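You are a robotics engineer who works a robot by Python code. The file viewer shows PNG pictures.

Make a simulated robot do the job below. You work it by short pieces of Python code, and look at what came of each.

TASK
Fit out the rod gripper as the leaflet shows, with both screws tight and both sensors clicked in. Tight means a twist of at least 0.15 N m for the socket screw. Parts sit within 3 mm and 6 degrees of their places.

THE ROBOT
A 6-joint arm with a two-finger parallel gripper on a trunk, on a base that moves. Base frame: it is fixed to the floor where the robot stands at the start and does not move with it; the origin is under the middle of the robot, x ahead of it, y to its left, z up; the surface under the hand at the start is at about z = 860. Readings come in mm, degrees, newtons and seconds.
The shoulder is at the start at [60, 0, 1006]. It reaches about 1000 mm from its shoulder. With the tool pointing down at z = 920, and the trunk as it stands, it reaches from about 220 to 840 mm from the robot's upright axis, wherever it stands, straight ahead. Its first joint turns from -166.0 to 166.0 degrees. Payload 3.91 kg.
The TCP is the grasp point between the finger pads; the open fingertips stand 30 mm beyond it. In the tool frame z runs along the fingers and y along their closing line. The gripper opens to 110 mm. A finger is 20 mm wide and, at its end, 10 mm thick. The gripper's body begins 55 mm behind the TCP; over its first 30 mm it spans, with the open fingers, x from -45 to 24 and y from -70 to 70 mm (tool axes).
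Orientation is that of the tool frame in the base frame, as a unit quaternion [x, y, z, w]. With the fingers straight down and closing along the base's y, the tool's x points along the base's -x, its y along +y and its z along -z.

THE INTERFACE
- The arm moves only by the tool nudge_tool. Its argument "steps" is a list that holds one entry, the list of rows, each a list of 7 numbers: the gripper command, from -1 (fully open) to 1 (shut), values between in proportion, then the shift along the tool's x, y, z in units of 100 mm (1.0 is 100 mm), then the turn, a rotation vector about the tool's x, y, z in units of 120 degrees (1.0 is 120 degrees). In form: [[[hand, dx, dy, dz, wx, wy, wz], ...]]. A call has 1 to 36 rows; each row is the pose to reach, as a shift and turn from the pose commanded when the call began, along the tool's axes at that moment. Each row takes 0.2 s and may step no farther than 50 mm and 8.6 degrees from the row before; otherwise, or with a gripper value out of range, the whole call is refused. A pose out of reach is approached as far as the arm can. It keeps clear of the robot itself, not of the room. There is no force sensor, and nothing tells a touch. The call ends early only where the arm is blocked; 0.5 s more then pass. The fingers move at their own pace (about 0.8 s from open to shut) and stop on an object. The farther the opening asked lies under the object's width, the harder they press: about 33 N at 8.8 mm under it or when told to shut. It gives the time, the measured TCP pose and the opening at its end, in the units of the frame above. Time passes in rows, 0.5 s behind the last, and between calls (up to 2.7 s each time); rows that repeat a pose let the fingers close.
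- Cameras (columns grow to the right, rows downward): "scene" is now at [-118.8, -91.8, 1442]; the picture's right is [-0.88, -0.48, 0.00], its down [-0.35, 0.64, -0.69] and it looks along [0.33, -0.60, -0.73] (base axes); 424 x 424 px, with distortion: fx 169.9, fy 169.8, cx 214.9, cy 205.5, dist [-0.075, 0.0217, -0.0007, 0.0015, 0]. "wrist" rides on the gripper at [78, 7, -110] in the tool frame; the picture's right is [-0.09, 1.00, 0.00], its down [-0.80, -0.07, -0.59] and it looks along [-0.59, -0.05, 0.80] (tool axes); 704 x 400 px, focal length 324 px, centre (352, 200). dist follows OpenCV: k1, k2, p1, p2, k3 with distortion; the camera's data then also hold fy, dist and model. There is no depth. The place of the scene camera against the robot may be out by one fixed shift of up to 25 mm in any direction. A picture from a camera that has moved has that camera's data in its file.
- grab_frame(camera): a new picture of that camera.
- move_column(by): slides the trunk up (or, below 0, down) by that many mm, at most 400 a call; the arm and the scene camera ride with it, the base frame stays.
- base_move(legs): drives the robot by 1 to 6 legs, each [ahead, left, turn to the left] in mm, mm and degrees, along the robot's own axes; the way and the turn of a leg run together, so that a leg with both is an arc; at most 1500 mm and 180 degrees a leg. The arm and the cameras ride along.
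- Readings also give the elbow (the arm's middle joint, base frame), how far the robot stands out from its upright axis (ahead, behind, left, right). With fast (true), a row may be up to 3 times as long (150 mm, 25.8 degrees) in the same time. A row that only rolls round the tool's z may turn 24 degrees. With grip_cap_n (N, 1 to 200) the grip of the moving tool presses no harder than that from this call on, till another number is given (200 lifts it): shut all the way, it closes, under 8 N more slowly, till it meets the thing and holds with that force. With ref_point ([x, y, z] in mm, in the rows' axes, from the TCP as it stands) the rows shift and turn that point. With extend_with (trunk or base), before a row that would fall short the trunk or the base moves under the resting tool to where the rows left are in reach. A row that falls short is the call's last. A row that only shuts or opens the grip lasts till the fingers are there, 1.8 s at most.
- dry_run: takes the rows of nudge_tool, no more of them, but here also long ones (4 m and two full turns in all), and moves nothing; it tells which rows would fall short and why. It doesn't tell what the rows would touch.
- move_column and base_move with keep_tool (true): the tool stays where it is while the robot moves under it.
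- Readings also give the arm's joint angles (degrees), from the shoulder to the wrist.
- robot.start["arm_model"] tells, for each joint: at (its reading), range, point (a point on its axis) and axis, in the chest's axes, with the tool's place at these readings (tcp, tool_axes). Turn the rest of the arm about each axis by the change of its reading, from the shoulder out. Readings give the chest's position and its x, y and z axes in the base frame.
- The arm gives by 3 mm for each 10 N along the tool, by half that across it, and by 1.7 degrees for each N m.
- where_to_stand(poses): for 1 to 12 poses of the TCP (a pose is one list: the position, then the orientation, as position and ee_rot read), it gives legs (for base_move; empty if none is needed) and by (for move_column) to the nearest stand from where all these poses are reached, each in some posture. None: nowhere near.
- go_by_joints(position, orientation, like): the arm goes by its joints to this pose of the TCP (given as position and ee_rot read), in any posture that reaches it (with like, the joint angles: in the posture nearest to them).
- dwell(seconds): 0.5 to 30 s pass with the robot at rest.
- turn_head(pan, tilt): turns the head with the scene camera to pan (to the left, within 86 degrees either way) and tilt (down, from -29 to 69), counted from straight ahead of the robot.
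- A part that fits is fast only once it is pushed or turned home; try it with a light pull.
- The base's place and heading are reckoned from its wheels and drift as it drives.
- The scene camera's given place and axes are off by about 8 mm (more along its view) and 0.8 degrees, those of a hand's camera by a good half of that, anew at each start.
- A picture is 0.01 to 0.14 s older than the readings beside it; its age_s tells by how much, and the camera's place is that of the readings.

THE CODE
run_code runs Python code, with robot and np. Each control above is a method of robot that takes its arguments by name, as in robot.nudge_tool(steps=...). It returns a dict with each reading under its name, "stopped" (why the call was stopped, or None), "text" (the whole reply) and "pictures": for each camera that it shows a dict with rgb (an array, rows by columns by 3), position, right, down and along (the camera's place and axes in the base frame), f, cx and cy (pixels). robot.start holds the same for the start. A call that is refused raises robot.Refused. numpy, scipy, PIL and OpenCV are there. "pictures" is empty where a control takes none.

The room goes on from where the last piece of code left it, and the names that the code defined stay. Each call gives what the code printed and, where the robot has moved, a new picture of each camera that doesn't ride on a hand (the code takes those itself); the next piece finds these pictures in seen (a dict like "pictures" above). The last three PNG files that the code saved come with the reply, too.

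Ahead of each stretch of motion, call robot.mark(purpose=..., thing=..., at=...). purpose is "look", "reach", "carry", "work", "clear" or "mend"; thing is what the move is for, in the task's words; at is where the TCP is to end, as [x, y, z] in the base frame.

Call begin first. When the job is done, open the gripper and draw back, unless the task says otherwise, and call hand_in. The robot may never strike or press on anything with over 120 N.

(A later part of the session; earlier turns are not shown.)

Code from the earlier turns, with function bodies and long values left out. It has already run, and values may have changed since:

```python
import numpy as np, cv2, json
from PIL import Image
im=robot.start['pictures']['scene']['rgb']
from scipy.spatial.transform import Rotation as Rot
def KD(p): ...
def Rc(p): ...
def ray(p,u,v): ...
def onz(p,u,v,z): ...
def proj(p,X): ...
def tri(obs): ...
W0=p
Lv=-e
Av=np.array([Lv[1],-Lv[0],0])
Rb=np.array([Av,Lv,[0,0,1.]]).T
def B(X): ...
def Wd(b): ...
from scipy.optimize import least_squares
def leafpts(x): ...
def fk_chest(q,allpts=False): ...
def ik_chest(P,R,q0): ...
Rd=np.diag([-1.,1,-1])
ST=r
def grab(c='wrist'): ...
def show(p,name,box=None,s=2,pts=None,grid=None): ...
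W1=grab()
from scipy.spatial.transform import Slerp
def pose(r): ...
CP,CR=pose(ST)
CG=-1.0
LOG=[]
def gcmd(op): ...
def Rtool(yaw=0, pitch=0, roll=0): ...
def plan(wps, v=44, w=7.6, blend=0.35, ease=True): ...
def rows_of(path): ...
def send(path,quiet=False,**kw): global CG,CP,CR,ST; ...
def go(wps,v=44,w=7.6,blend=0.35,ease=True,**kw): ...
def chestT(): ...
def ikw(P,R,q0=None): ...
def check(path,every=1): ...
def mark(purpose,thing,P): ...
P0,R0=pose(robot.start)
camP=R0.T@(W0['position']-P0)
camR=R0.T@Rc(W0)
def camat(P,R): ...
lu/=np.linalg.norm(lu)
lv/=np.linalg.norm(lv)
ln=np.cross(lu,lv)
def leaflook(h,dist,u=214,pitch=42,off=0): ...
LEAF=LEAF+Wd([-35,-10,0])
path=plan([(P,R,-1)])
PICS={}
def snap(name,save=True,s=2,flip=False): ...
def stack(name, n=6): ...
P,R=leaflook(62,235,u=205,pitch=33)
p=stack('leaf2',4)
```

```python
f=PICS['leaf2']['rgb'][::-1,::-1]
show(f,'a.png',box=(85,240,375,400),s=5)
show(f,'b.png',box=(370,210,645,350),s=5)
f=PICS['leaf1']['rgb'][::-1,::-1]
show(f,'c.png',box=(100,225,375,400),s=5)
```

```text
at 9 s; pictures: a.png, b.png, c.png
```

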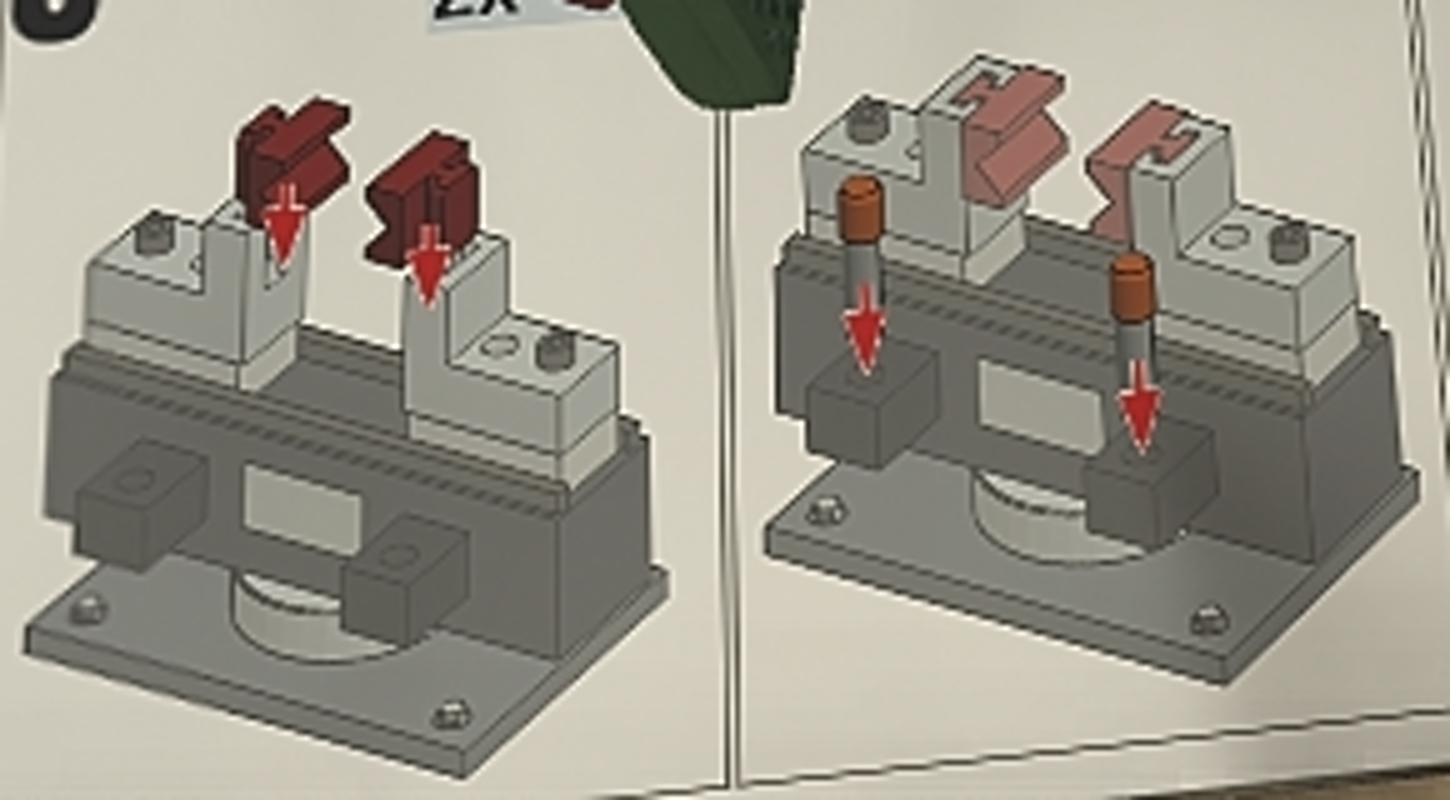

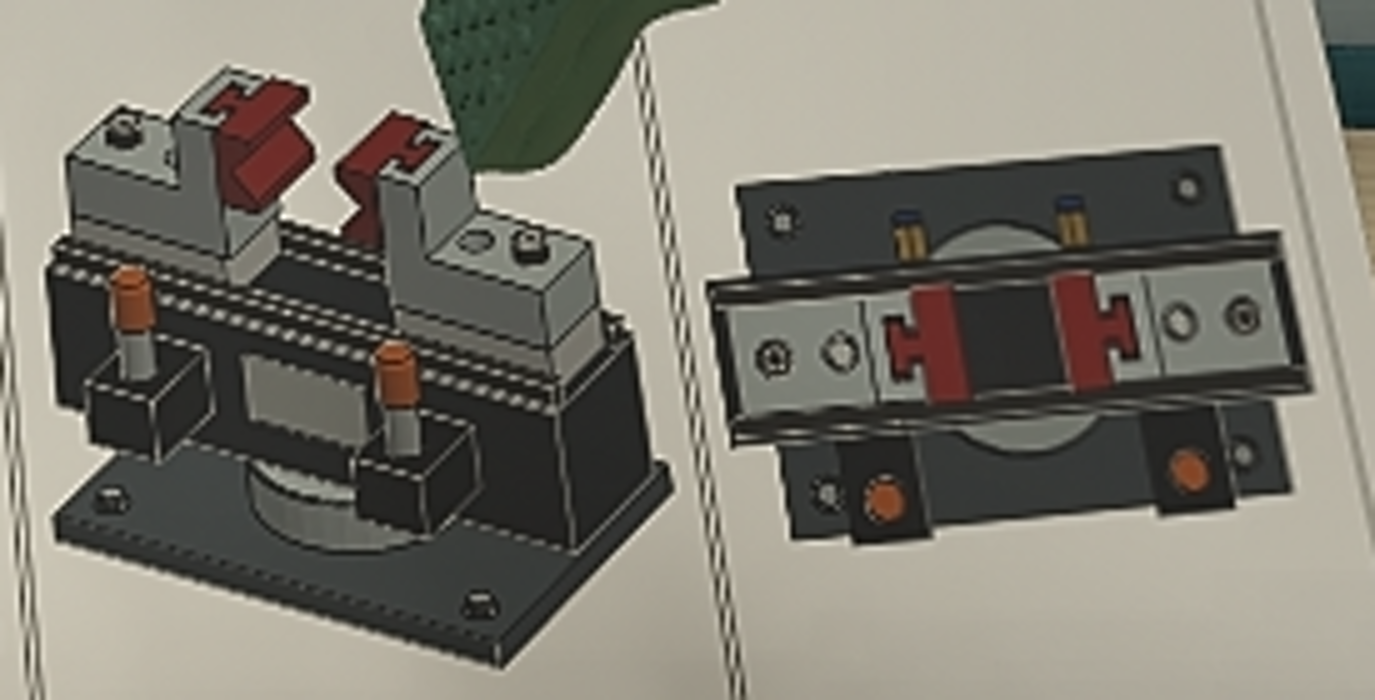

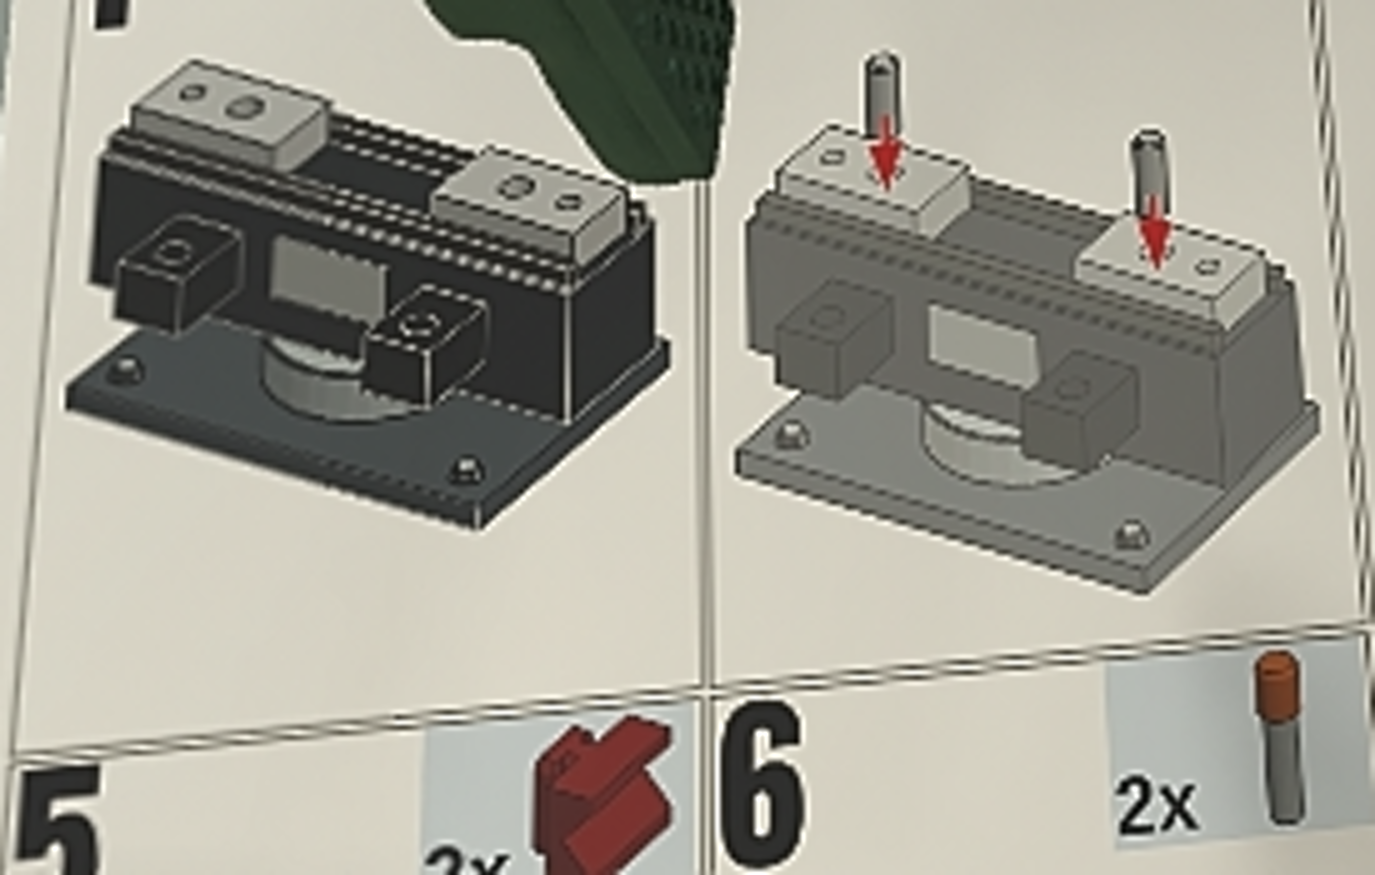

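```python
def toolpose(p):
    M=Rc(p);U,_,Vt=np.linalg.svd(M);M=U@Vt
    R=M@camR.T; U,_,Vt=np.linalg.svd(R);R=U@Vt
    return np.array(p['position'])-R@camP,R
for n in ['leaf1','leaf2']:
    p=PICS[n];P,R=toolpose(p);print(n,B(P-p['CP']),B(P-p['P']),B(np.degrees(Rot.from_matrix(R@p['CR'].T).as_rotvec())))
for i in range(3):
    r=robot.grab_frame(camera='wrist');p=r['pictures']['wrist'];P,R=toolpose(p);print(B(P-CP),p['age_s'],[k for k in r])
print(np.abs(grab()['rgb'].astype(float)-grab()['rgb']).mean())
print(robot.dry_run(steps=[[[-1,0,0,0,0,0,0]]])['text'])
for r in (robot.start,ST):
    P,R=fk_chest(r['joint angles']);c=np.array(r['chest position']);A=np.array(r['chest axes']).T
    print(c+A@P-r['position'])
```

```text
leaf1 [-0.78  1.35  1.48] [0.57 1.17 0.54] [ 0.14 -0.11 -0.05]
leaf2 [-1.71  0.15  2.6 ] [ 0.08  1.13 -0.14] [ 0.29  0.03 -0.01]
[-1.71  0.15  2.6 ] 0.04 ['stopped', 'text', 'taken', 'pictures']
[-1.71  0.15  2.6 ] 0.04 ['stopped', 'text', 'taken', 'pictures']
[-1.71  0.15  2.6 ] 0.04 ['stopped', 'text', 'taken', 'pictures']
1.2360250946969698
every row is in reach
[-2.19  0.11  0.44]
[-0.47  2.71 -0.29]
at 9 s; pictures: scene
```

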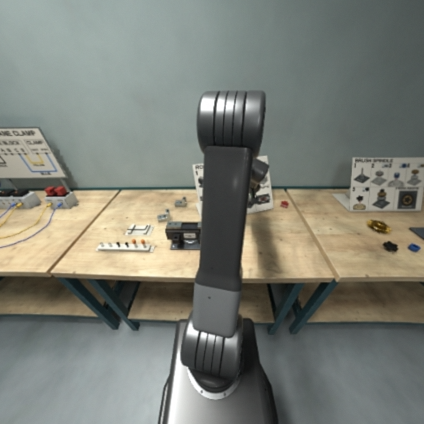

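```python
P=Wd([570,-400,1075]);R=Rtool(0)
path=plan([(Wd([690,-560,1075]),Rtool(8,16),-1),(P,R,-1)]);check(path,3)
mark('reach','dowel pin',Wd([560,30,900]))
r=send(path)
p=snap('fix1');p=stack('fix1',4)
```

```text
0 [ 761. -609. 1022.] [ 12.  31.   0.  82.  20.  41. -38.] 0.0
3 [ 677. -543. 1075.] [ 1. 20.  0. 87.  2. 59. -8.] 0.0
6 [ 601. -441. 1075.] [-15.  14.   0.  94.  -1.  68.  14.] 0.0
8 [ 570. -400. 1075.] [-22.  13.   0.  95.  -0.  72.  22.] 0.0
t 11.7 at [ 570.79 -400.08 1076.4 ] err [ 0.79 -0.08  1.4 ] rot err [ 0.15 -0.07 -0.14] open 109.9 q [-22.0, 12.6, 0.0, 94.6, 0.2, 72.7, 22.5] stopped None
at 12 s; pictures: scene, fix1.png
```

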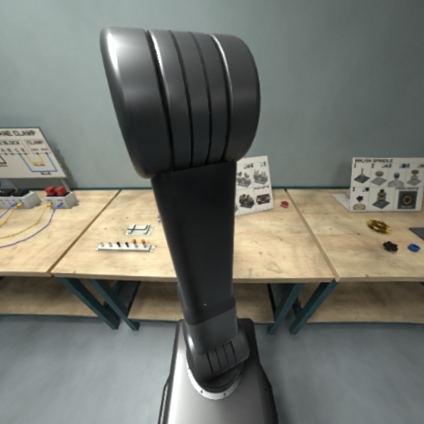

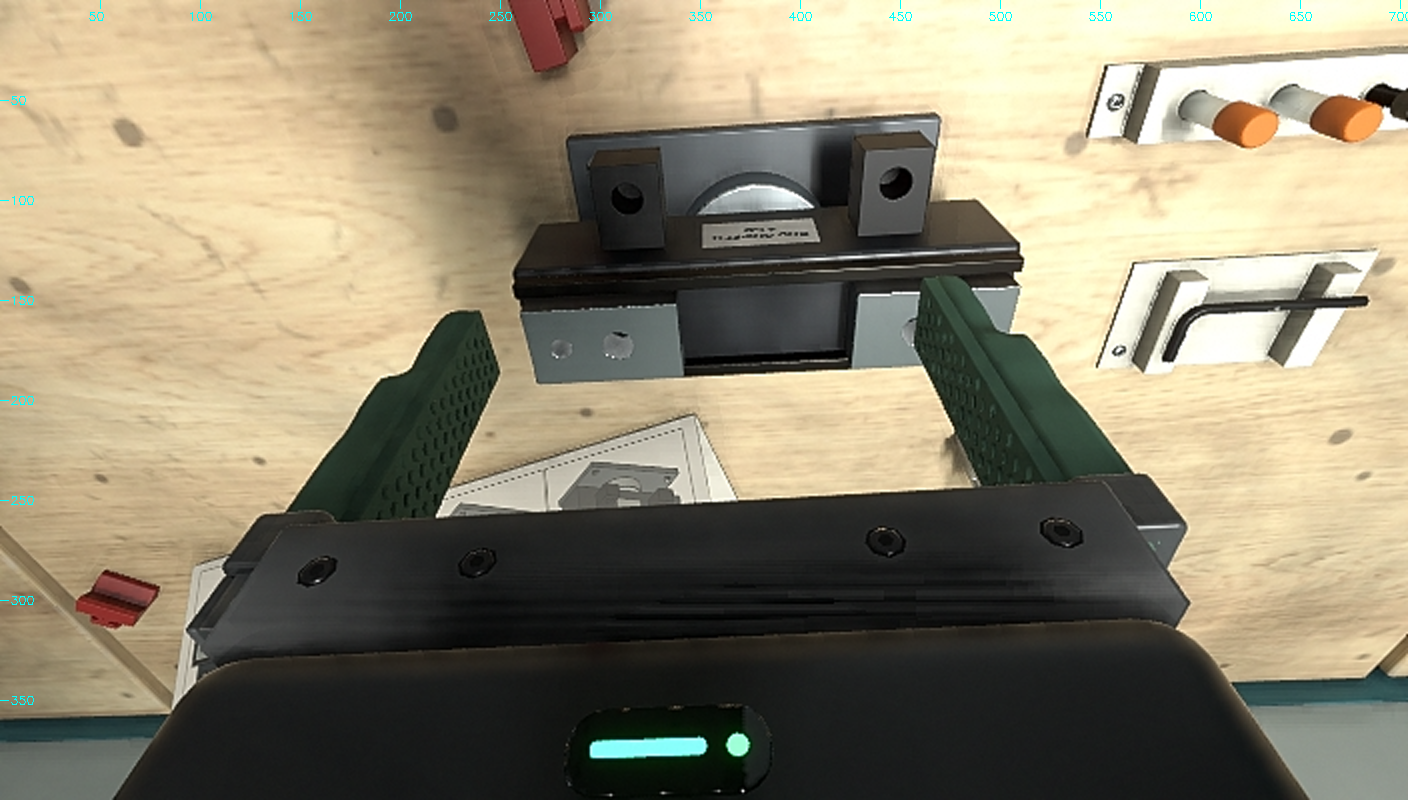

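```python
P=Wd([560,-150,1045]);R=Rtool(0)
r=go([(P,R,gcmd(28))])
p=snap('rack1');p=stack('rack1',4)
```

```text
t 13.7 at [ 560.24 -148.98 1043.8 ] err [ 0.24  1.02 -1.2 ] rot err [-0.11 -0.04 -0.03] open 27.8 q [-49.9, 28.3, 0.0, 79.6, 0.0, 72.1, 50.3] stopped None
at 14 s; pictures: scene, rack1.png
```

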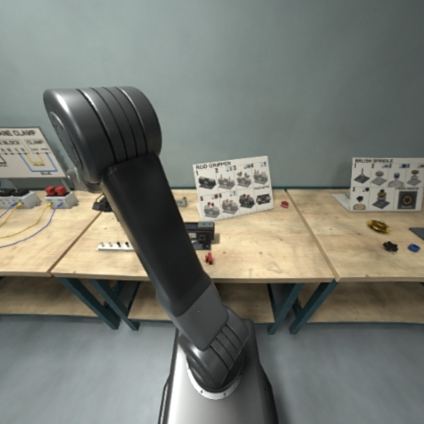

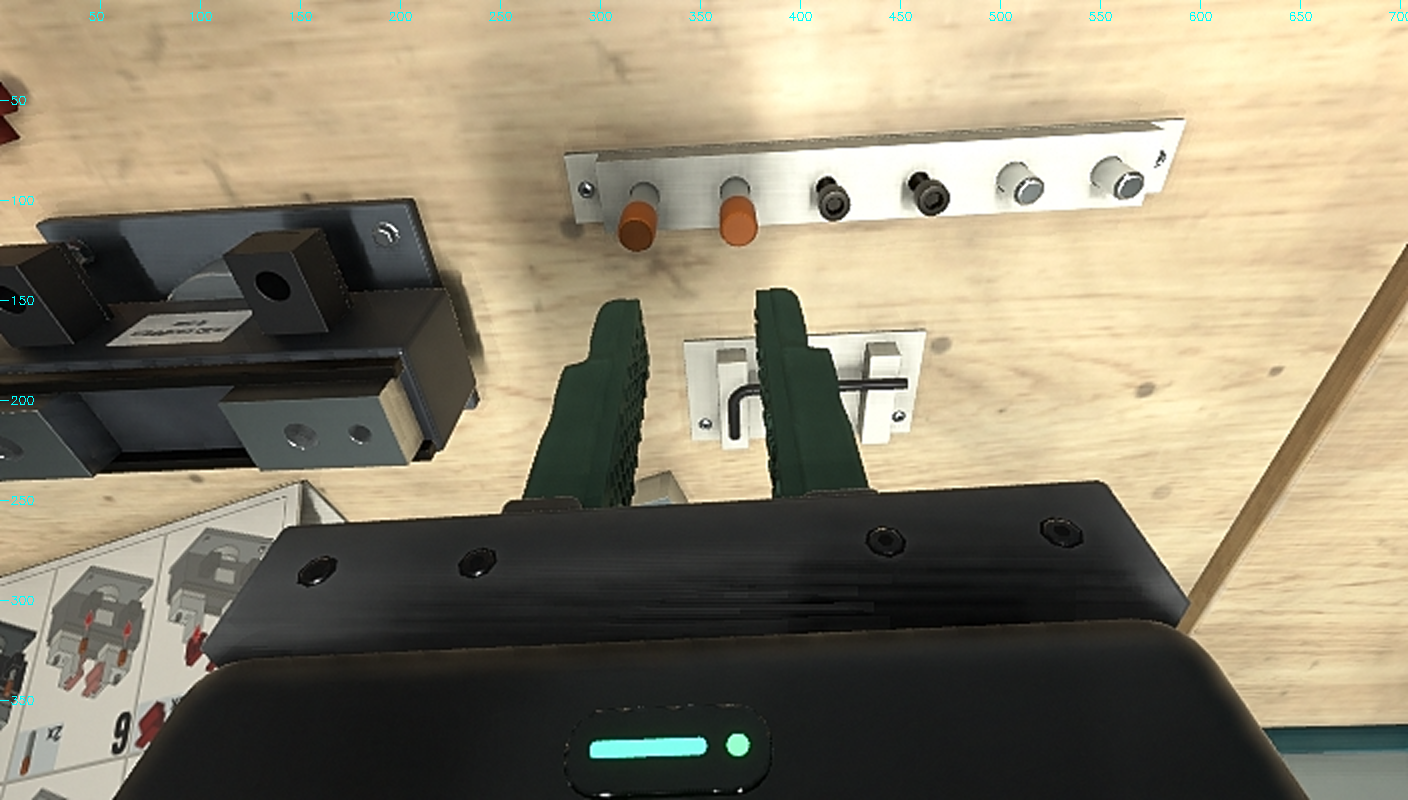

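```python
show(PICS['rack1'],'a.png',box=(400,55,600,125),s=7,grid=10)
show(PICS['rack1'],'b.png',box=(270,135,430,255),s=8,grid=10)
show(PICS['rack1'],'c.png',box=(0,95,245,245),s=6,grid=10)
```

```text
at 14 s; pictures: a.png, b.png, c.png
```

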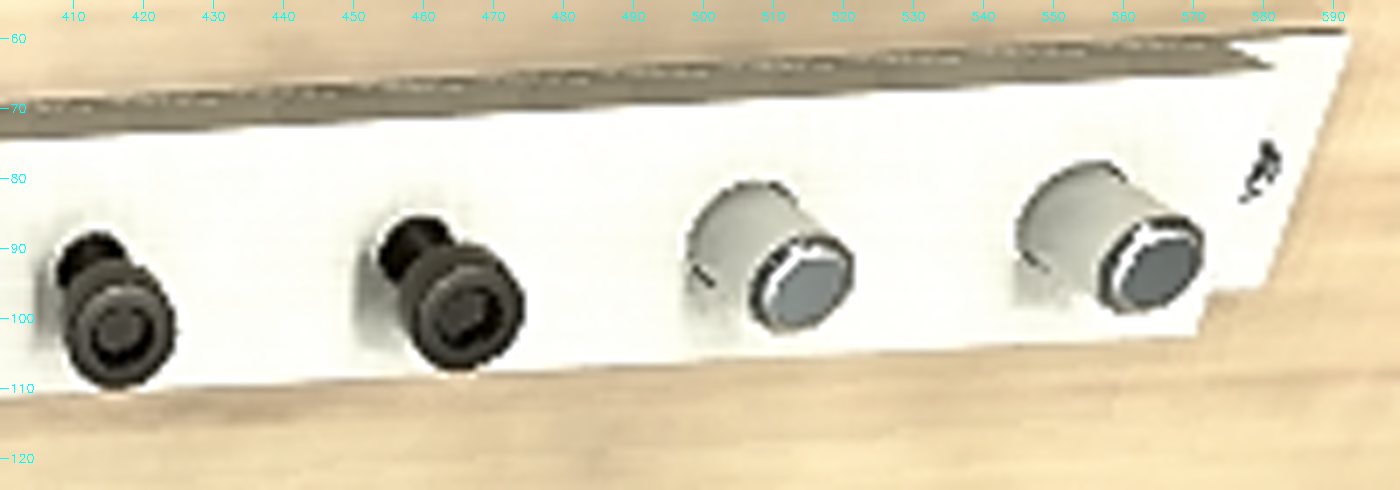

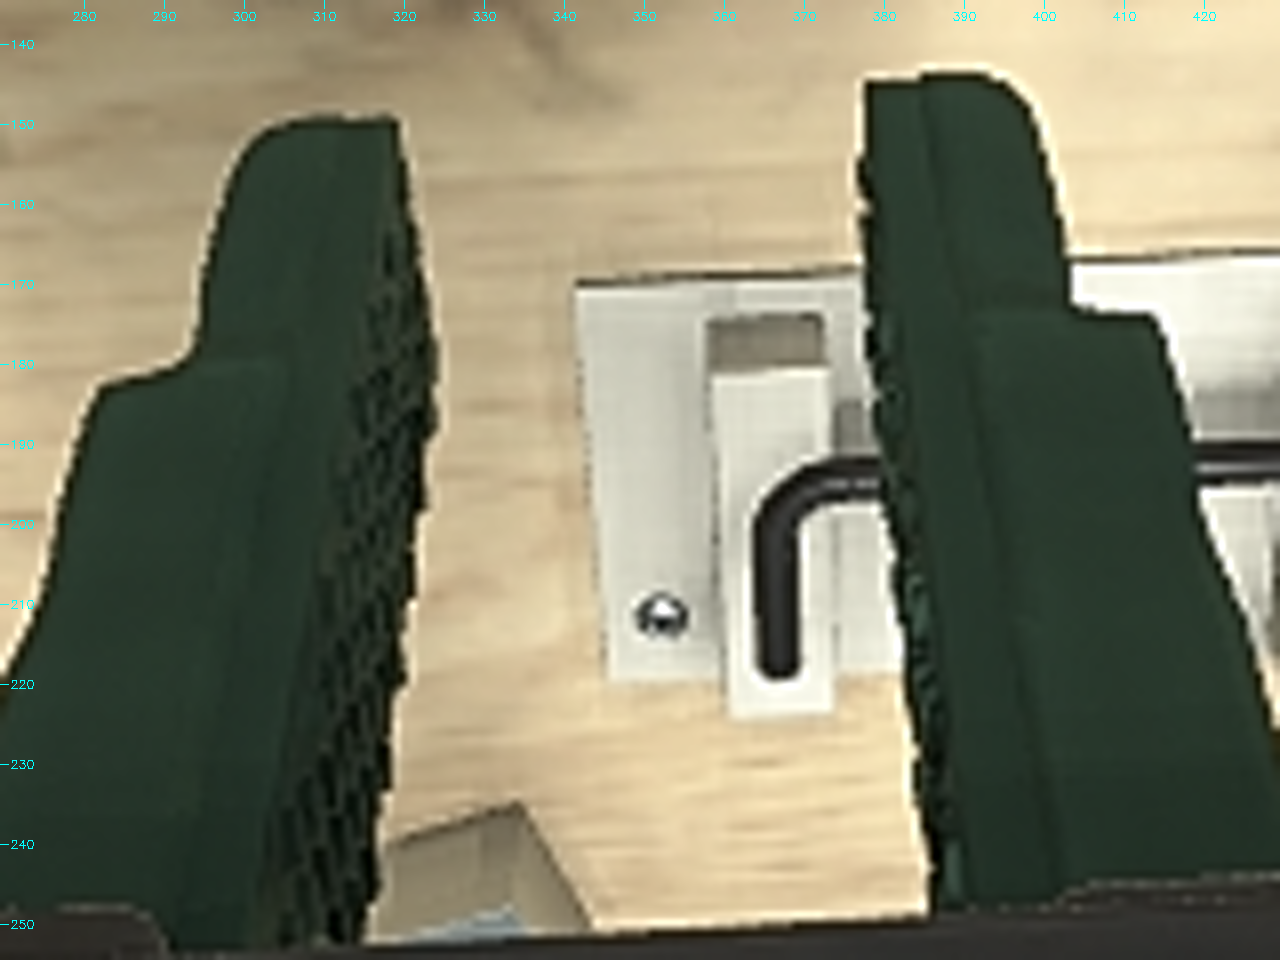

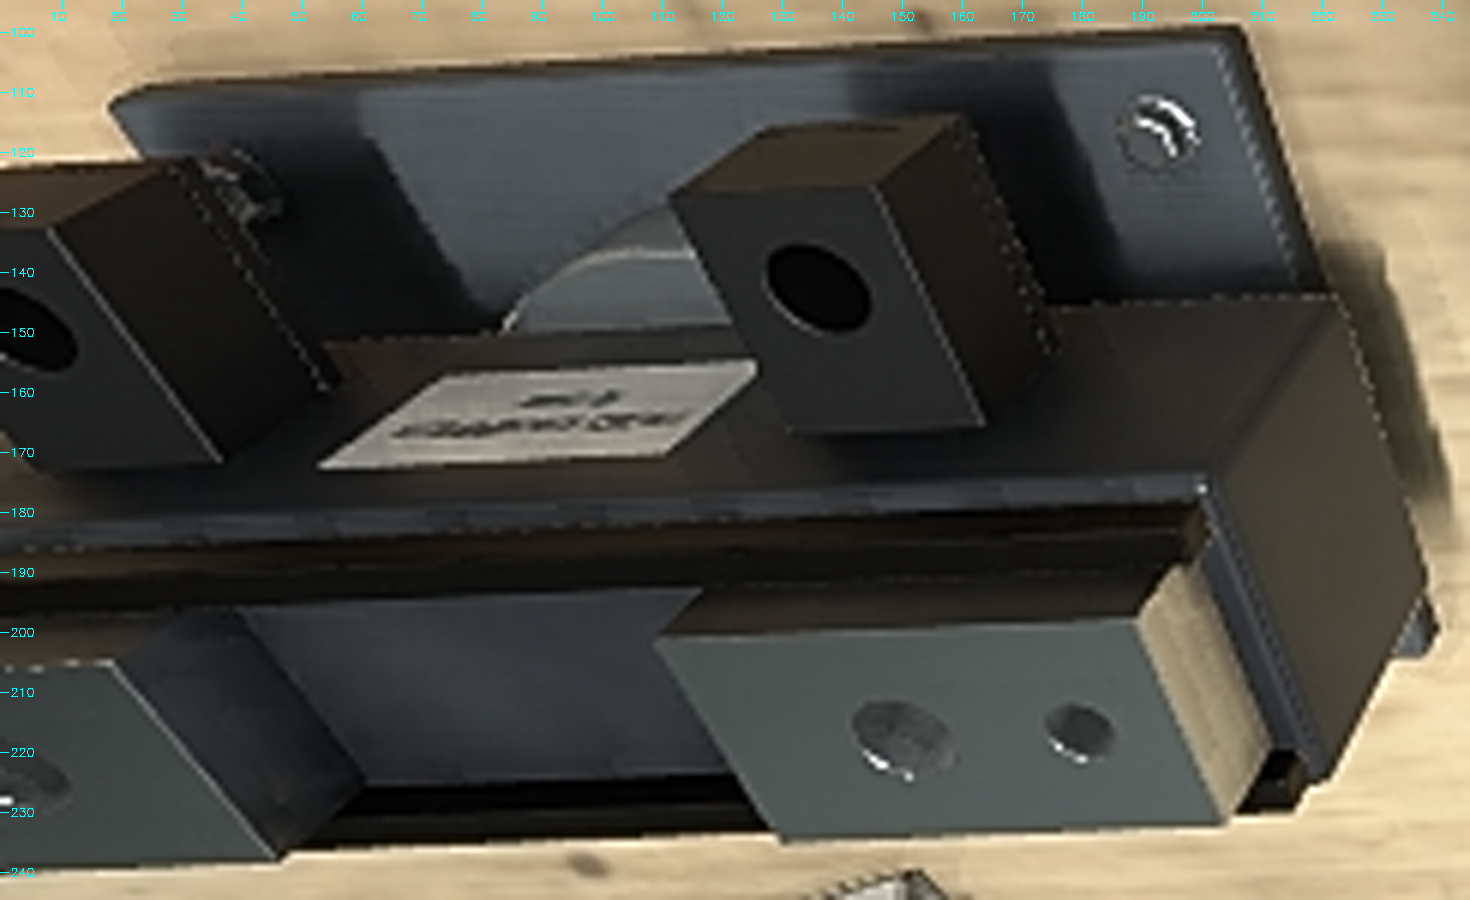

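```python
show(PICS['fix1'],'a.png',box=(250,50,520,200),s=5,grid=10)
show(PICS['leaf2'],'b.png',box=(170,145,270,265),s=8,grid=10)
show(PICS['leaf2'],'c.png',box=(450,130,550,250),s=8,grid=10)
```

```text
at 14 s; pictures: a.png, b.png, c.png
```

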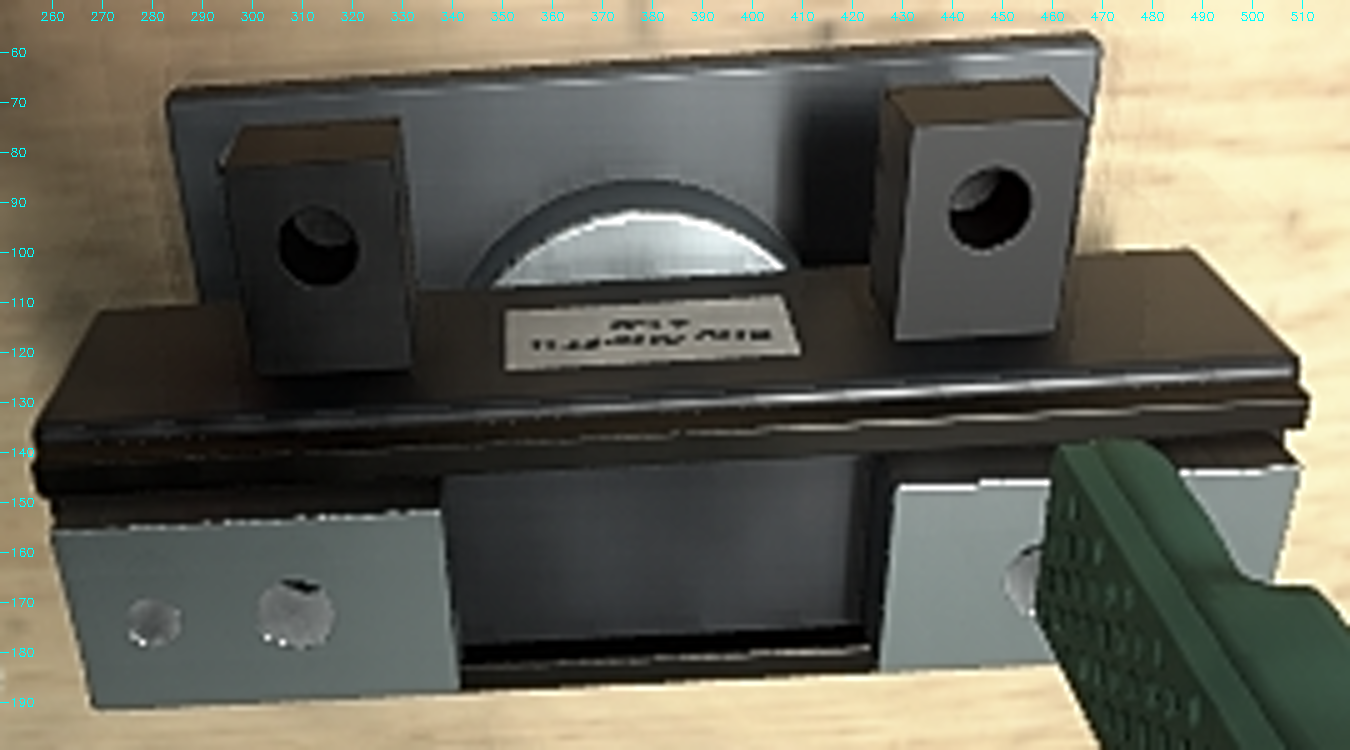

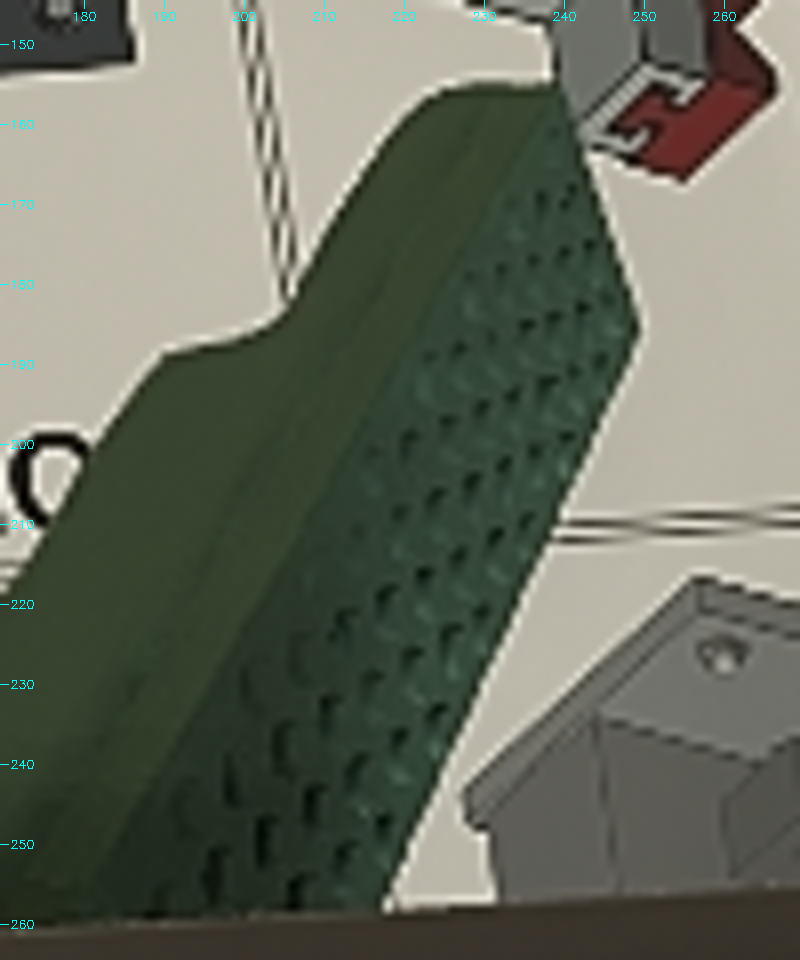

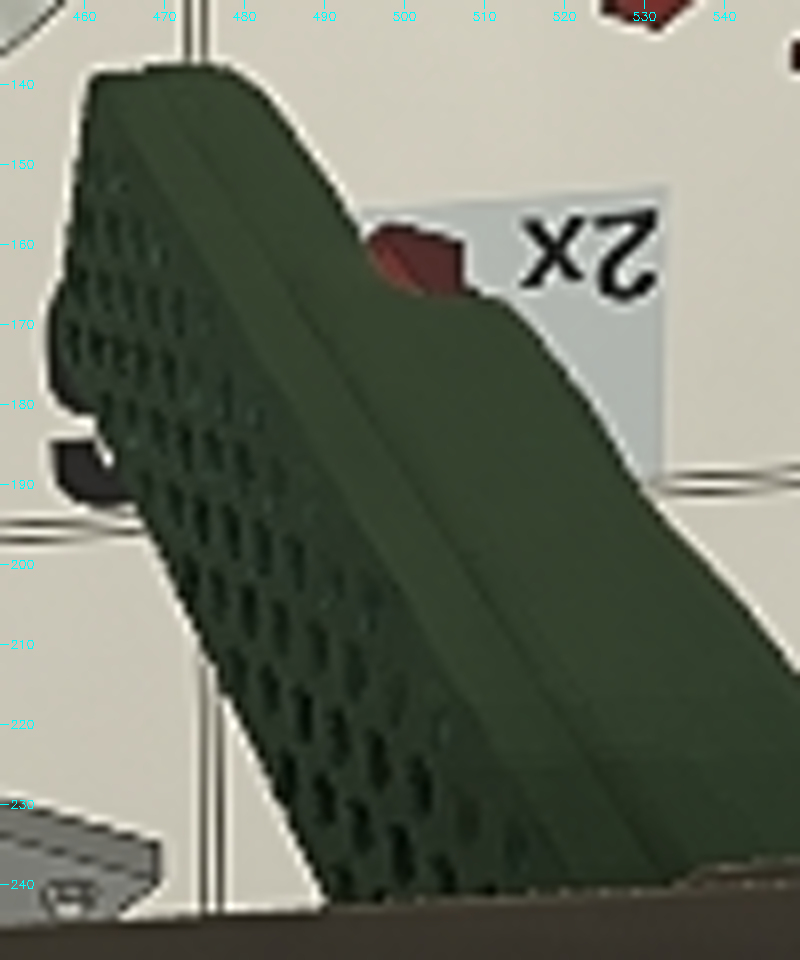

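```python
W1['open']=109.9; PICS['w1']=W1
def gmask(op):
    m=np.ones((400,704),np.uint8)
    c=camat(np.zeros(3),np.eye(3))
    cv2.fillPoly(m,[np.array([[20,400],[85,315],[125,250],[575,228],[600,262],[610,310],[670,400]])],0)
    for s in (-1,1):
        pts=[[x,s*(op/2+y),z] for x in (-15,15) for y,z in ((-3,34),(14,34),(24,0),(-3,-40),(28,-40))]
        cv2.fillConvexPoly(m,cv2.convexHull(proj(c,pts).astype(np.int32)),0)
    return m
def ortho(p,O,U,V,nu,nv,res,mask=True):
    uu,vv=np.meshgrid(np.arange(nu),np.arange(nv))
    X=O+uu[...,None]*res*U+vv[...,None]*res*V
    c=(X-p['position'])@Rc(p)
    ok=c[...,2]>20
    u=(c[...,0]/np.maximum(c[...,2],1)*p['f']+p['cx']).astype(np.float32);v=(c[...,1]/np.maximum(c[...,2],1)*p['f']+p['cy']).astype(np.float32)
    im=cv2.remap(p['rgb'],u,v,cv2.INTER_CUBIC)
    m=cv2.remap(gmask(p['open']) if mask else np.ones((400,704),np.uint8),u,v,cv2.INTER_NEAREST)*ok
    return im,m
def hp(im,s1=1.0,s2=6):
    g=np.log(im.astype(np.float32)[...,2]*0.6+im[...,1]*0.4+10)
    return cv2.GaussianBlur(g,(0,0),s1)-cv2.GaussianBlur(g,(0,0),s2)
def planematch(pa,pb,O,U,V,nu,nv,res,h=14,sr=10,thr=0.75,wood=True):
    ia,ma=ortho(pa,O,U,V,nu,nv,res);ib,mb=ortho(pb,O,U,V,nu,nv,res)
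    if wood:
        for im,m in ((ia,ma),(ib,mb)):
            f=cv2.GaussianBlur(im,(0,0),1.5).astype(float)
            m*=((f[...,0]>f[...,2]*1.1)&(f[...,1]>f[...,0]*0.72)&(f[...,0]>90)).astype(np.uint8)
    ga,gb=hp(ia),hp(ib)
    m=cv2.erode((ma*mb).astype(np.uint8),np.ones((2*h+9,2*h+9),np.uint8),borderValue=0)
    m[:h+sr+1]=0;m[-h-sr-1:]=0;m[:,:h+sr+1]=0;m[:,-h-sr-1:]=0
    if m.sum()==0: return []
    cs=cv2.goodFeaturesToTrack(ga,80,0.02,18,mask=m,blockSize=13)
    out=[]
    if cs is None: return out
    for x,y in cs[:,0].astype(int):
        t=ga[y-h:y+h+1,x-h:x+h+1];s=gb[y-h-sr:y+h+sr+1,x-h-sr:x+h+sr+1]
        c=cv2.matchTemplate(s,t,cv2.TM_CCOEFF_NORMED);j,i=np.unravel_index(c.argmax(),c.shape)
        if c[j,i]<thr or min(i,j)==0 or max(i,j)==2*sr: continue
        g=np.array([c[j,i+1]-c[j,i-1],c[j+1,i]-c[j-1,i]])/2
        H=np.array([[c[j,i+1]-2*c[j,i]+c[j,i-1],(c[j+1,i+1]+c[j-1,i-1]-c[j+1,i-1]-c[j-1,i+1])/4],[0,c[j+1,i]-2*c[j,i]+c[j-1,i]]]);H[1,0]=H[0,1]
        if np.linalg.eigvalsh(-H).min()<0.015: continue
        d=-np.linalg.solve(H,g)
        Xa=O+x*res*U+y*res*V;Xb=O+(x+i-sr+d[0])*res*U+(y+j-sr+d[1])*res*V
        out.append((proj(pa,Xa)[0],proj(pb,Xb)[0],Xa,c[j,i],np.array([i-sr+d[0],j-sr+d[1]])*res))
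    return out
print(tri([(PICS['fix1'],308.3,172),(W1,528,57)]),tri([(PICS['fix1'],448,91),(PICS['rack1'],136,142.7)]))
X,_=tri([(PICS['fix1'],557.5,51),(PICS['rack1'],293,94.5)]);print(B(X))
X,_=tri([(PICS['fix1'],292.5,206),(PICS['rack1'],97,238.5)]);print(B(X),_)
O=Wd([440,-950,860])
for a,b in (('w1','fix1'),('fix1','rack1'),('w1','rack1')):
    ms=planematch(PICS[a],PICS[b],O,Lv,Av,1150,650,1.0)
    print(a,b,len(ms));print(np.array([np.r_[B(m[2])[:2],m[3],m[4]] for m in ms]).round(1).tolist())
im,m=ortho(PICS['fix1'],O,Lv,Av,1150,650,1.0);Image.fromarray((im*m[...,None])[::-1,::-1].astype(np.uint8)).save('a.png')
```

```text
(array([ 229.25, -733.77,  956.88]), [array([0.7, 1.2]), array([-0.5, -1.3])]) (array([ 263.5 , -611.72,  923.31]), [array([-0.1, -1.3]), array([0.5, 1.2])])
[ 576.6  -206.08  857.02]
[ 737.62 -491.82  853.01] [array([-0.2, -1. ]), array([0.2, 1. ])]
Traceback (most recent call last):
  File "code14", line 52, in <module>
    ms=planematch(PICS[a],PICS[b],O,Lv,Av,1150,650,1.0)
  File "code14", line 33, in planematch
    cs=cv2.goodFeaturesToTrack(ga,80,0.02,18,mask=m,blockSize=13)
cv2.error: OpenCV(4.12.0) /io/opencv/modules/imgproc/src/corner.cpp:254: error: (-215:Assertion failed) src.type() == CV_8UC1 || src.type() == CV_32FC1 in function 'cornerEigenValsVecs'
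at 14 s; pictures: none, as the robot has not moved
```

```python
def hp(im,s1=1.0,s2=6):
    im=im.astype(np.float32)
    g=np.log(im[...,2]*0.6+im[...,1]*0.4+10).astype(np.float32)
    return cv2.GaussianBlur(g,(0,0),s1)-cv2.GaussianBlur(g,(0,0),s2)
O=Wd([440,-950,855])
for a,b in (('w1','fix1'),('fix1','rack1'),('w1','rack1')):
    ms=planematch(PICS[a],PICS[b],O,Lv,Av,1150,650,1.0,thr=.6)
    print(a,b,len(ms));print(np.array([np.r_[B(m[2])[:2],m[3],m[4]] for m in ms]).round(1).tolist())
im,m=ortho(PICS['fix1'],O,Lv,Av,1150,650,1.0);Image.fromarray((im*m[...,None])[::-1,::-1].astype(np.uint8)).save('a.png')
```

```text
w1 fix1 17
[[741.0, -492.0, 1.0, 1.0, -2.7], [776.0, -541.0, 0.9, 1.0, -2.1], [678.0, -751.0, 1.0, 3.1, -1.5], [612.0, -717.0, 0.9, 2.4, -1.0], [609.0, -736.0, 1.0, 2.5, -1.0], [619.0, -602.0, 0.9, 1.2, -1.3], [639.0, -776.0, 1.0, 2.8, -1.2], [679.0, -732.0, 0.9, 3.0, -1.6], [702.0, -746.0, 1.0, 3.0, -1.8], [673.0, -793.0, 1.0, 3.0, -1.5], [658.0, -726.0, 0.8, 2.2, -1.4], [620.0, -751.0, 1.0, 2.6, -1.0], [745.0, -322.0, 0.8, -0.4, -2.9], [690.0, -775.0, 1.0, 3.1, -1.6], [741.0, -518.0, 1.0, 1.3, -2.6], [660.0, -750.0, 0.9, 2.9, -1.4], [644.0, -739.0, 1.0, 2.7, -1.3]]
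fix1 rack1 7
[[551.0, -367.0, 0.9, 1.6, -2.6], [544.0, -408.0, 0.8, 1.7, -2.7], [550.0, -432.0, 0.9, 1.4, -2.4], [551.0, -390.0, 0.9, 1.7, -2.8], [589.0, -239.0, 0.9, 1.6, -2.4], [594.0, -257.0, 0.9, 1.6, -2.4], [559.0, -243.0, 0.6, 1.6, -2.9]]
w1 rack1 3
[[755.0, -560.0, 0.9, 4.5, -5.2], [783.0, -610.0, 0.9, 6.6, -6.0], [759.0, -603.0, 0.8, 6.8, -5.6]]
at 14 s; pictures: a.png
```

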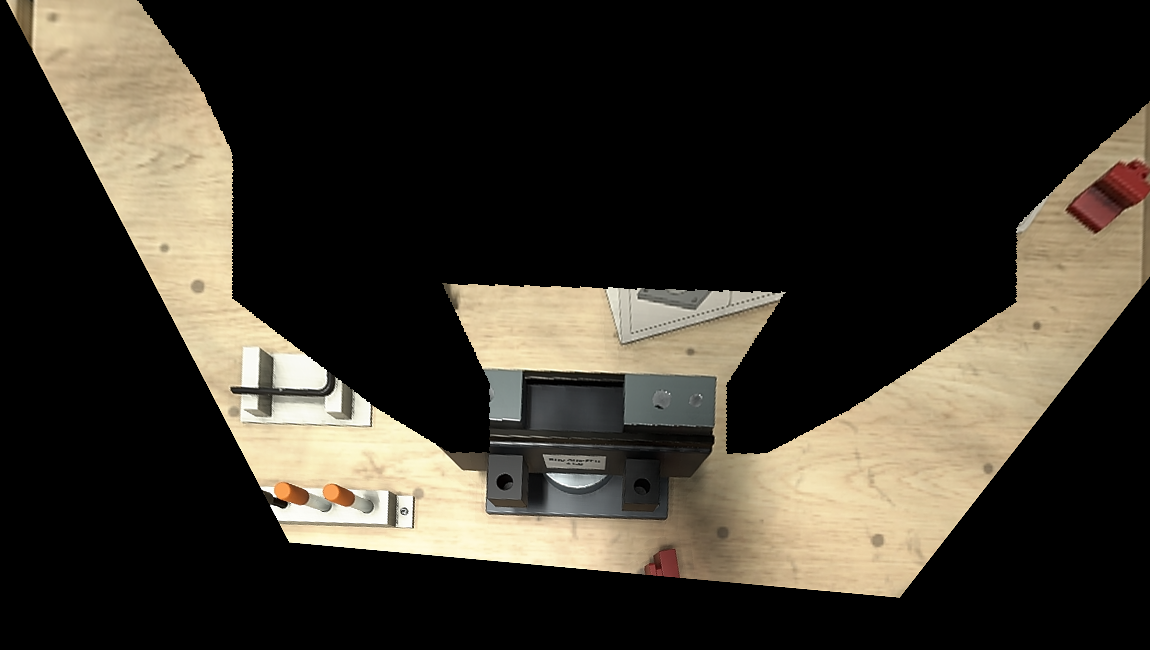

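```python
from scipy.sparse import lil_matrix
TR=[]   # tracks: dict(obs=[(pic,u,v)],kind,name,sig)
def addplane(a,b,O,U,V,nu,nv,res,kind,**kw):
    ms=planematch(cam(a),cam(b),O,U,V,nu,nv,res,**kw)
    for m in ms: TR.append(dict(obs=[(a,*m[0]),(b,*m[1])],kind=kind,name=None,sig=0.25,X=m[2]))
    return ms
HE=np.zeros(6); DP={}
def he_mats(h=None):
    h=HE if h is None else h
    return camP+h[:3],Rot.from_rotvec(np.radians(h[3:])).as_matrix()@camR
def tpose(n,d=None):
    p=PICS[n]
    if 'TP' not in p: p['TP'],p['TR']=toolpose(p)
    d=DP.get(n,np.zeros(6)) if d is None else d
    return p['TP']+d[:3],Rot.from_rotvec(np.radians(d[3:])).as_matrix()@p['TR']
def camof(P,R,h=None):
    cp,cr=he_mats(h);M=R@cr
    return dict(position=P+R@cp,right=M[:,0],down=M[:,1],along=M[:,2],f=324.4,cx=351.5,cy=199.5)
def cam(n):
    c=camof(*tpose(n));c['rgb']=PICS[n]['rgb'];c['open']=PICS[n]['open'];return c
def pj(C,M,X):
    c=(X-C)@M; return c[...,:2]/c[...,2:]*324.4+[351.5,199.5]
for a,b in (('w1','fix1'),('fix1','rack1'),('w1','rack1'),('w1','leaf2'),('fix1','leaf2')):
    print(a,b,len(addplane(a,b,Wd([440,-950,857]),Lv,Av,1150,650,1.0,'table',thr=.7)))
# leaflet plane by SIFT
sift=cv2.SIFT_create(contrastThreshold=0.02)
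def sm(a,b):
    ks=[sift.detectAndCompute(cv2.cvtColor(PICS[n]['rgb'],cv2.COLOR_RGB2GRAY),gmask(PICS[n]['open'])) for n in (a,b)]
    out=[]
    for m,n in cv2.BFMatcher().knnMatch(ks[0][1],ks[1][1],k=2):
        if m.distance<.75*n.distance:
            ua,ub=ks[0][0][m.queryIdx].pt,ks[1][0][m.trainIdx].pt
            X,e=tri([(cam(a),*ua),(cam(b),*ub)])
            if np.abs(e).max()<2.5: out.append(X)
    return np.array(out)
Xs=np.vstack([x for x in (sm('leaf1','leaf2'),sm('w1','leaf2')) if len(x)]);Xs=Xs[np.abs((Xs-LEAF[0])@ln)<40]
c=Xs.mean(0);ln2=np.linalg.svd(Xs-c)[2][2];ln2*=np.sign(ln2@ln);print(len(Xs),B(c),B(ln2),((Xs-c)@ln2).std())
lu2=np.cross([0,0,1],ln2);lu2/=np.linalg.norm(lu2);lv2=np.cross(ln2,lu2)
LO=LEAF[0]-((LEAF[0]-c)@ln2)*ln2
for a,b in (('leaf1','leaf2'),('w1','leaf2'),('rack1','leaf2'),('fix1','leaf2')):
    ms=addplane(a,b,LO-lu2*20-lv2*20,lu2,lv2,560,420,0.8,'leaf',thr=.8,wood=False,sr=12);print(a,b,len(ms),np.median([m[4] for m in ms],0) if ms else '')
```

```text
w1 fix1 15
fix1 rack1 4
w1 rack1 2
w1 leaf2 0
fix1 leaf2 0
30 [ 861.11 -631.97  961.49] [-0.6  -0.17  0.78] 3.8022192741410046
leaf1 leaf2 4 [1.72 1.34]
w1 leaf2 14 [5.28 1.47]
rack1 leaf2 0 
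fix1 leaf2 0
at 14 s; pictures: none, as the robot has not moved
```

```python
TR=[t for t in TR if t['kind']=='table']
def lp(x,uv):
    o=np.array([x[0],x[1],858]);u=np.array([np.cos(x[2]),np.sin(x[2]),0]);n=np.array([-u[1],u[0],0]);v=np.cos(x[3])*np.array([0,0,1])+np.sin(x[3])*n
    return o+u*x[4]*uv[0]+v*x[5]*uv[1],o,u,v
ob=[('leaf1',(0,1),(596,232)),('leaf1',(1,1),(120,259)),('leaf2',(1,0),(38.5,37)),('w1',(0,0),(487,136)),('fix1',(0,0),(347,208)),('rack1',(0,0),(152,241))]
s=least_squares(lambda x:np.concatenate([proj(cam(n),lp(x,uv)[0])[0]-px for n,uv,px in ob]),[330,-790,-1.96,.54,410,290]);print(s.x,s.fun)
_,LO,lu2,lv2=lp(s.x,(0,0));LEAF=np.array([lp(s.x,uv)[0] for uv in ((0,0),(1,0),(1,1),(0,1))]);print(B(LEAF))
for a,b in (('leaf1','leaf2'),('w1','leaf2'),('rack1','leaf2'),('fix1','leaf2')):
    ms=addplane(a,b,LO-lu2*20-lv2*20,lu2,lv2,560,420,0.8,'leaf',thr=.8,wood=False,sr=12,h=11);print(a,b,len(ms),np.median([m[4] for m in ms],0) if ms else '')
```

```text
[ 334.4  -789.87   -1.94    0.52  421.21  305.32] [ 0.58 -2.22  0.84  2.36 -0.64 -0.64 -0.55 -0.52  0.34  0.85 -0.12  2.77]
[[ 747.4  -420.84  858.  ]
 [ 867.81 -824.47  858.  ]
 [1013.15 -781.11 1122.98]
 [ 892.73 -377.48 1122.98]]
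leaf1 leaf2 4 [1.67 0.18]
w1 leaf2 25 [-1.93  8.58]
rack1 leaf2 0 
fix1 leaf2 0
at 14 s; pictures: none, as the robot has not moved
```

```python
FT=[(109.9,-1,1,239.8,155.2),(109.9,-1,-1,249.8,185.5),(109.9,1,1,460.9,138.8),(109.9,1,-1,456.6,169.6),(27.8,-1,1,319.4,149.4),(27.8,1,1,377.4,144.5)]
def addpt(name,obs,sig=0.35,kind='pt'):
    for t in TR:
        if t['name']==name:
            t['obs']=[o for o in t['obs'] if o[0] not in [q[0] for q in obs]]+list(obs);break
    else:
        t=dict(obs=list(obs),kind=kind,name=name,sig=sig,X=None);TR.append(t)
    if len(t['obs'])>1:
        X,e=tri([(cam(n),u,v) for n,u,v in t['obs']]);t['X']=X;print(name,B(X),np.round(e,1).tolist())
FX=np.array([10.,30.,0.,857.])  # pad half width, tip z, opening bias, table z
def BA(sp=0.45,sr=0.07,verbose=True):
    global HE,FX
    tr=[t for t in TR if len(t['obs'])>1]
    names=sorted({o[0] for t in tr for o in t['obs']});ni={n:i for i,n in enumerate(names)}
    for n in names: tpose(n)
    TP=np.array([PICS[n]['TP'] for n in names]);TRm=np.array([PICS[n]['TR'] for n in names])
    oi=np.array([(ni[o[0]],k) for k,t in enumerate(tr) for o in t['obs']]);uv=np.array([o[1:] for t in tr for o in t['obs']],float)
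    sg=np.array([t['sig'] for t in tr for o in t['obs']]);tab=np.array([k for k,t in enumerate(tr) if t['kind']=='table'])
    N=len(names);x0=np.r_[HE,FX,np.concatenate([DP.get(n,np.zeros(6)) for n in names]),np.concatenate([t['X'] for t in tr])]
    ft=np.array(FT)
    def f(x,parts=False):
        h=x[:6];fx=x[6:10];d=x[10:10+6*N].reshape(N,6);X=x[10+6*N:].reshape(-1,3)
        cp,cr=he_mats(h);R=Rot.from_rotvec(np.radians(d[:,3:])).as_matrix()@TRm;C=TP+d[:,:3]+R@cp;M=R@cr
        c=np.einsum('ni,nij->nj',X[oi[:,1]]-C[oi[:,0]],M[oi[:,0]])
        e=(c[:,:2]/c[:,2:]*324.4+[351.5,199.5]-uv)/sg[:,None]
        e2=e*((np.sqrt(2*(np.sqrt(1+(e**2).sum(1)/2)-1)*2+1e-12)/np.sqrt((e**2).sum(1)+1e-12)))[:,None]
        F=np.c_[ft[:,2]*fx[0],ft[:,1]*(ft[:,0]+fx[2])/2,np.full(len(ft),fx[1])]
        ef=(pj(cp,cr,F)-ft[:,3:])/0.4
        pr=np.r_[h[:3]/4,h[3:]/.4,(fx[0]-10)/1,(fx[1]-30)/.7,fx[2]/.5,(fx[3]-860)/10]
        if parts: return e*sg[:,None],ef*.4
        return np.r_[e2.ravel(),(X[tab,2]-fx[3])/.3,(d/[sp,sp,sp,sr,sr,sr]).ravel(),ef.ravel(),pr]
    m=len(f(x0));S=lil_matrix((m,len(x0)),dtype=int);r=0
    for i,k in oi:
        S[r:r+2,:6]=1;S[r:r+2,10+6*i:16+6*i]=1;S[r:r+2,10+6*N+3*k:13+6*N+3*k]=1;r+=2
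    for k in tab: S[r,9]=1;S[r,12+6*N+3*k]=1;r+=1
    for j in range(6*N): S[r,10+j]=1;r+=1
    S[r:,:10]=1
    from scipy.optimize._numdiff import approx_derivative,group_columns
    import scipy.sparse as sps,scipy.sparse.linalg as spl
    S=S.tocsr();gr=group_columns(S);x=x0.copy()
    for it in range(25):
        J=approx_derivative(f,x,method='2-point',abs_step=1e-4,sparsity=(S,gr)).tocsc();H=(J.T@J+1e-6*sps.eye(len(x))).tocsc()
        dx=-spl.spsolve(H,J.T@f(x));x+=dx
        if np.abs(dx[:10+6*N]).max()<2e-3:break
    HE=x[:6].copy();FX=x[6:10].copy()
    for n,i in ni.items(): DP[n]=x[10+6*i:16+6*i].copy()
    for k,t in enumerate(tr): t['X']=x[10+6*N+3*k:13+6*N+3*k].copy()
    e,ef=f(x,True)
    for k,t in enumerate(tr): t['err']=np.abs(e[oi[:,1]==k]).max()
    sd=np.sqrt(np.diag(spl.splu(H).solve(np.eye(len(x))[:,:10])[:10]))
    print('HE',HE,'sd',sd[:6],'FX',FX,'sd',sd[6:],'rms',np.sqrt((e**2).mean()),'n',len(tr),'tip res',np.abs(ef).max())
    if verbose:
        for n in names: print(' ',n,DP[n])
        for t in tr:
            if t['name']: print(' ',t['name'],B(t['X']),round(t['err'],2))
def PT(name): return [t for t in TR if t['name']==name][0]['X']
addpt('pinholeR',[('fix1',308.7,172.2),('w1',527.7,56.8)])
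addpt('screwholeR',[('fix1',280.2,174),('w1',496.7,58.4)])
addpt('sensholeL',[('fix1',447.6,91),('rack1',136,142.6)])
addpt('pinholeL',[('w1',688.6,48.3),('rack1',150.3,217.9)],sig=.6)
addpt('jL1',[('fix1',428.8,146.9),('rack1',109,200.8)],sig=.6)
addpt('jL2',[('fix1',509.2,143),('rack1',189.3,197.6)],sig=.6)
addpt('jR1',[('fix1',341.4,187.3),('rack1',46.3,238),('w1',554.5,78.3)],sig=.6)
addpt('blkL',[('fix1',460.6,116),('rack1',163.8,165.3)],sig=.6)
BA()
print(sorted([round(t['err'],1) for t in TR if 'err' in t])[-15:])
```

```text
pinholeR [ 630.46 -440.22  956.64] [[0.5, 0.9], [-0.4, -1.0]]
screwholeR [ 629.94 -464.24  956.35] [[0.4, 0.6], [-0.3, -0.7]]
sensholeL [ 582.84 -323.03  923.22] [[-0.1, -1.3], [0.4, 1.3]]
pinholeL [ 633.53 -317.23  957.13] [[-0.4, -2.2], [0.8, 2.0]]
jL1 [ 614.64 -342.7   955.53] [[-0.2, -1.3], [0.3, 1.2]]
jL2 [ 617.33 -280.05  955.01] [[-0.1, -1.1], [0.2, 1.1]]
jR1 [ 647.71 -414.96  956.51] [[0.4, 0.6], [1.0, 2.0], [-0.8, -2.9]]
blkL [ 605.09 -310.27  922.94] [[-0.1, -1.4], [0.4, 1.4]]
HE [ 7.19  1.27 -5.94  0.1  -0.54 -0.32] sd [0.41 0.27 0.79 0.08 0.13 0.07] FX [  9.17  29.52   1.03 860.04] sd [0.11 0.63 0.29 0.97] rms 0.0985880682664735 n 58 tip res 0.9893909227625954
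  fix1 [-0.11  0.23  0.61 -0.01  0.04 -0.02]
  leaf1 [-0.11 -0.4  -0.01 -0.02  0.01 -0.01]
  leaf2 [-0.28  0.65 -0.2   0.01  0.02  0.01]
  rack1 [ 0.56 -0.33 -0.03 -0.02 -0.04  0.07]
  w1 [-0.07 -0.15 -0.37 -0.04  0.    0.06]
  pinholeR [ 625.62 -439.1   963.07] 0.15
  screwholeR [ 625.17 -463.2   962.99] 0.08
  sensholeL [ 578.74 -321.43  930.2 ] 0.09
  pinholeL [ 628.81 -315.93  963.74] 0.11
  jL1 [ 610.46 -340.84  962.73] 0.02
  jL2 [ 612.63 -278.06  962.36] 0.08
  jR1 [ 643.56 -413.54  963.48] 0.87
  blkL [ 600.93 -308.52  930.12] 0.15
[np.float64(0.1), np.float64(0.1), np.float64(0.1), np.float64(0.1), np.float64(0.1), np.float64(0.1), np.float64(0.1), np.float64(0.1), np.float64(0.1), np.float64(0.1), np.float64(0.1), np.float64(0.1), np.float64(0.2), np.float64(0.2), np.float64(0.9)]
at 14 s; pictures: none, as the robot has not moved
```

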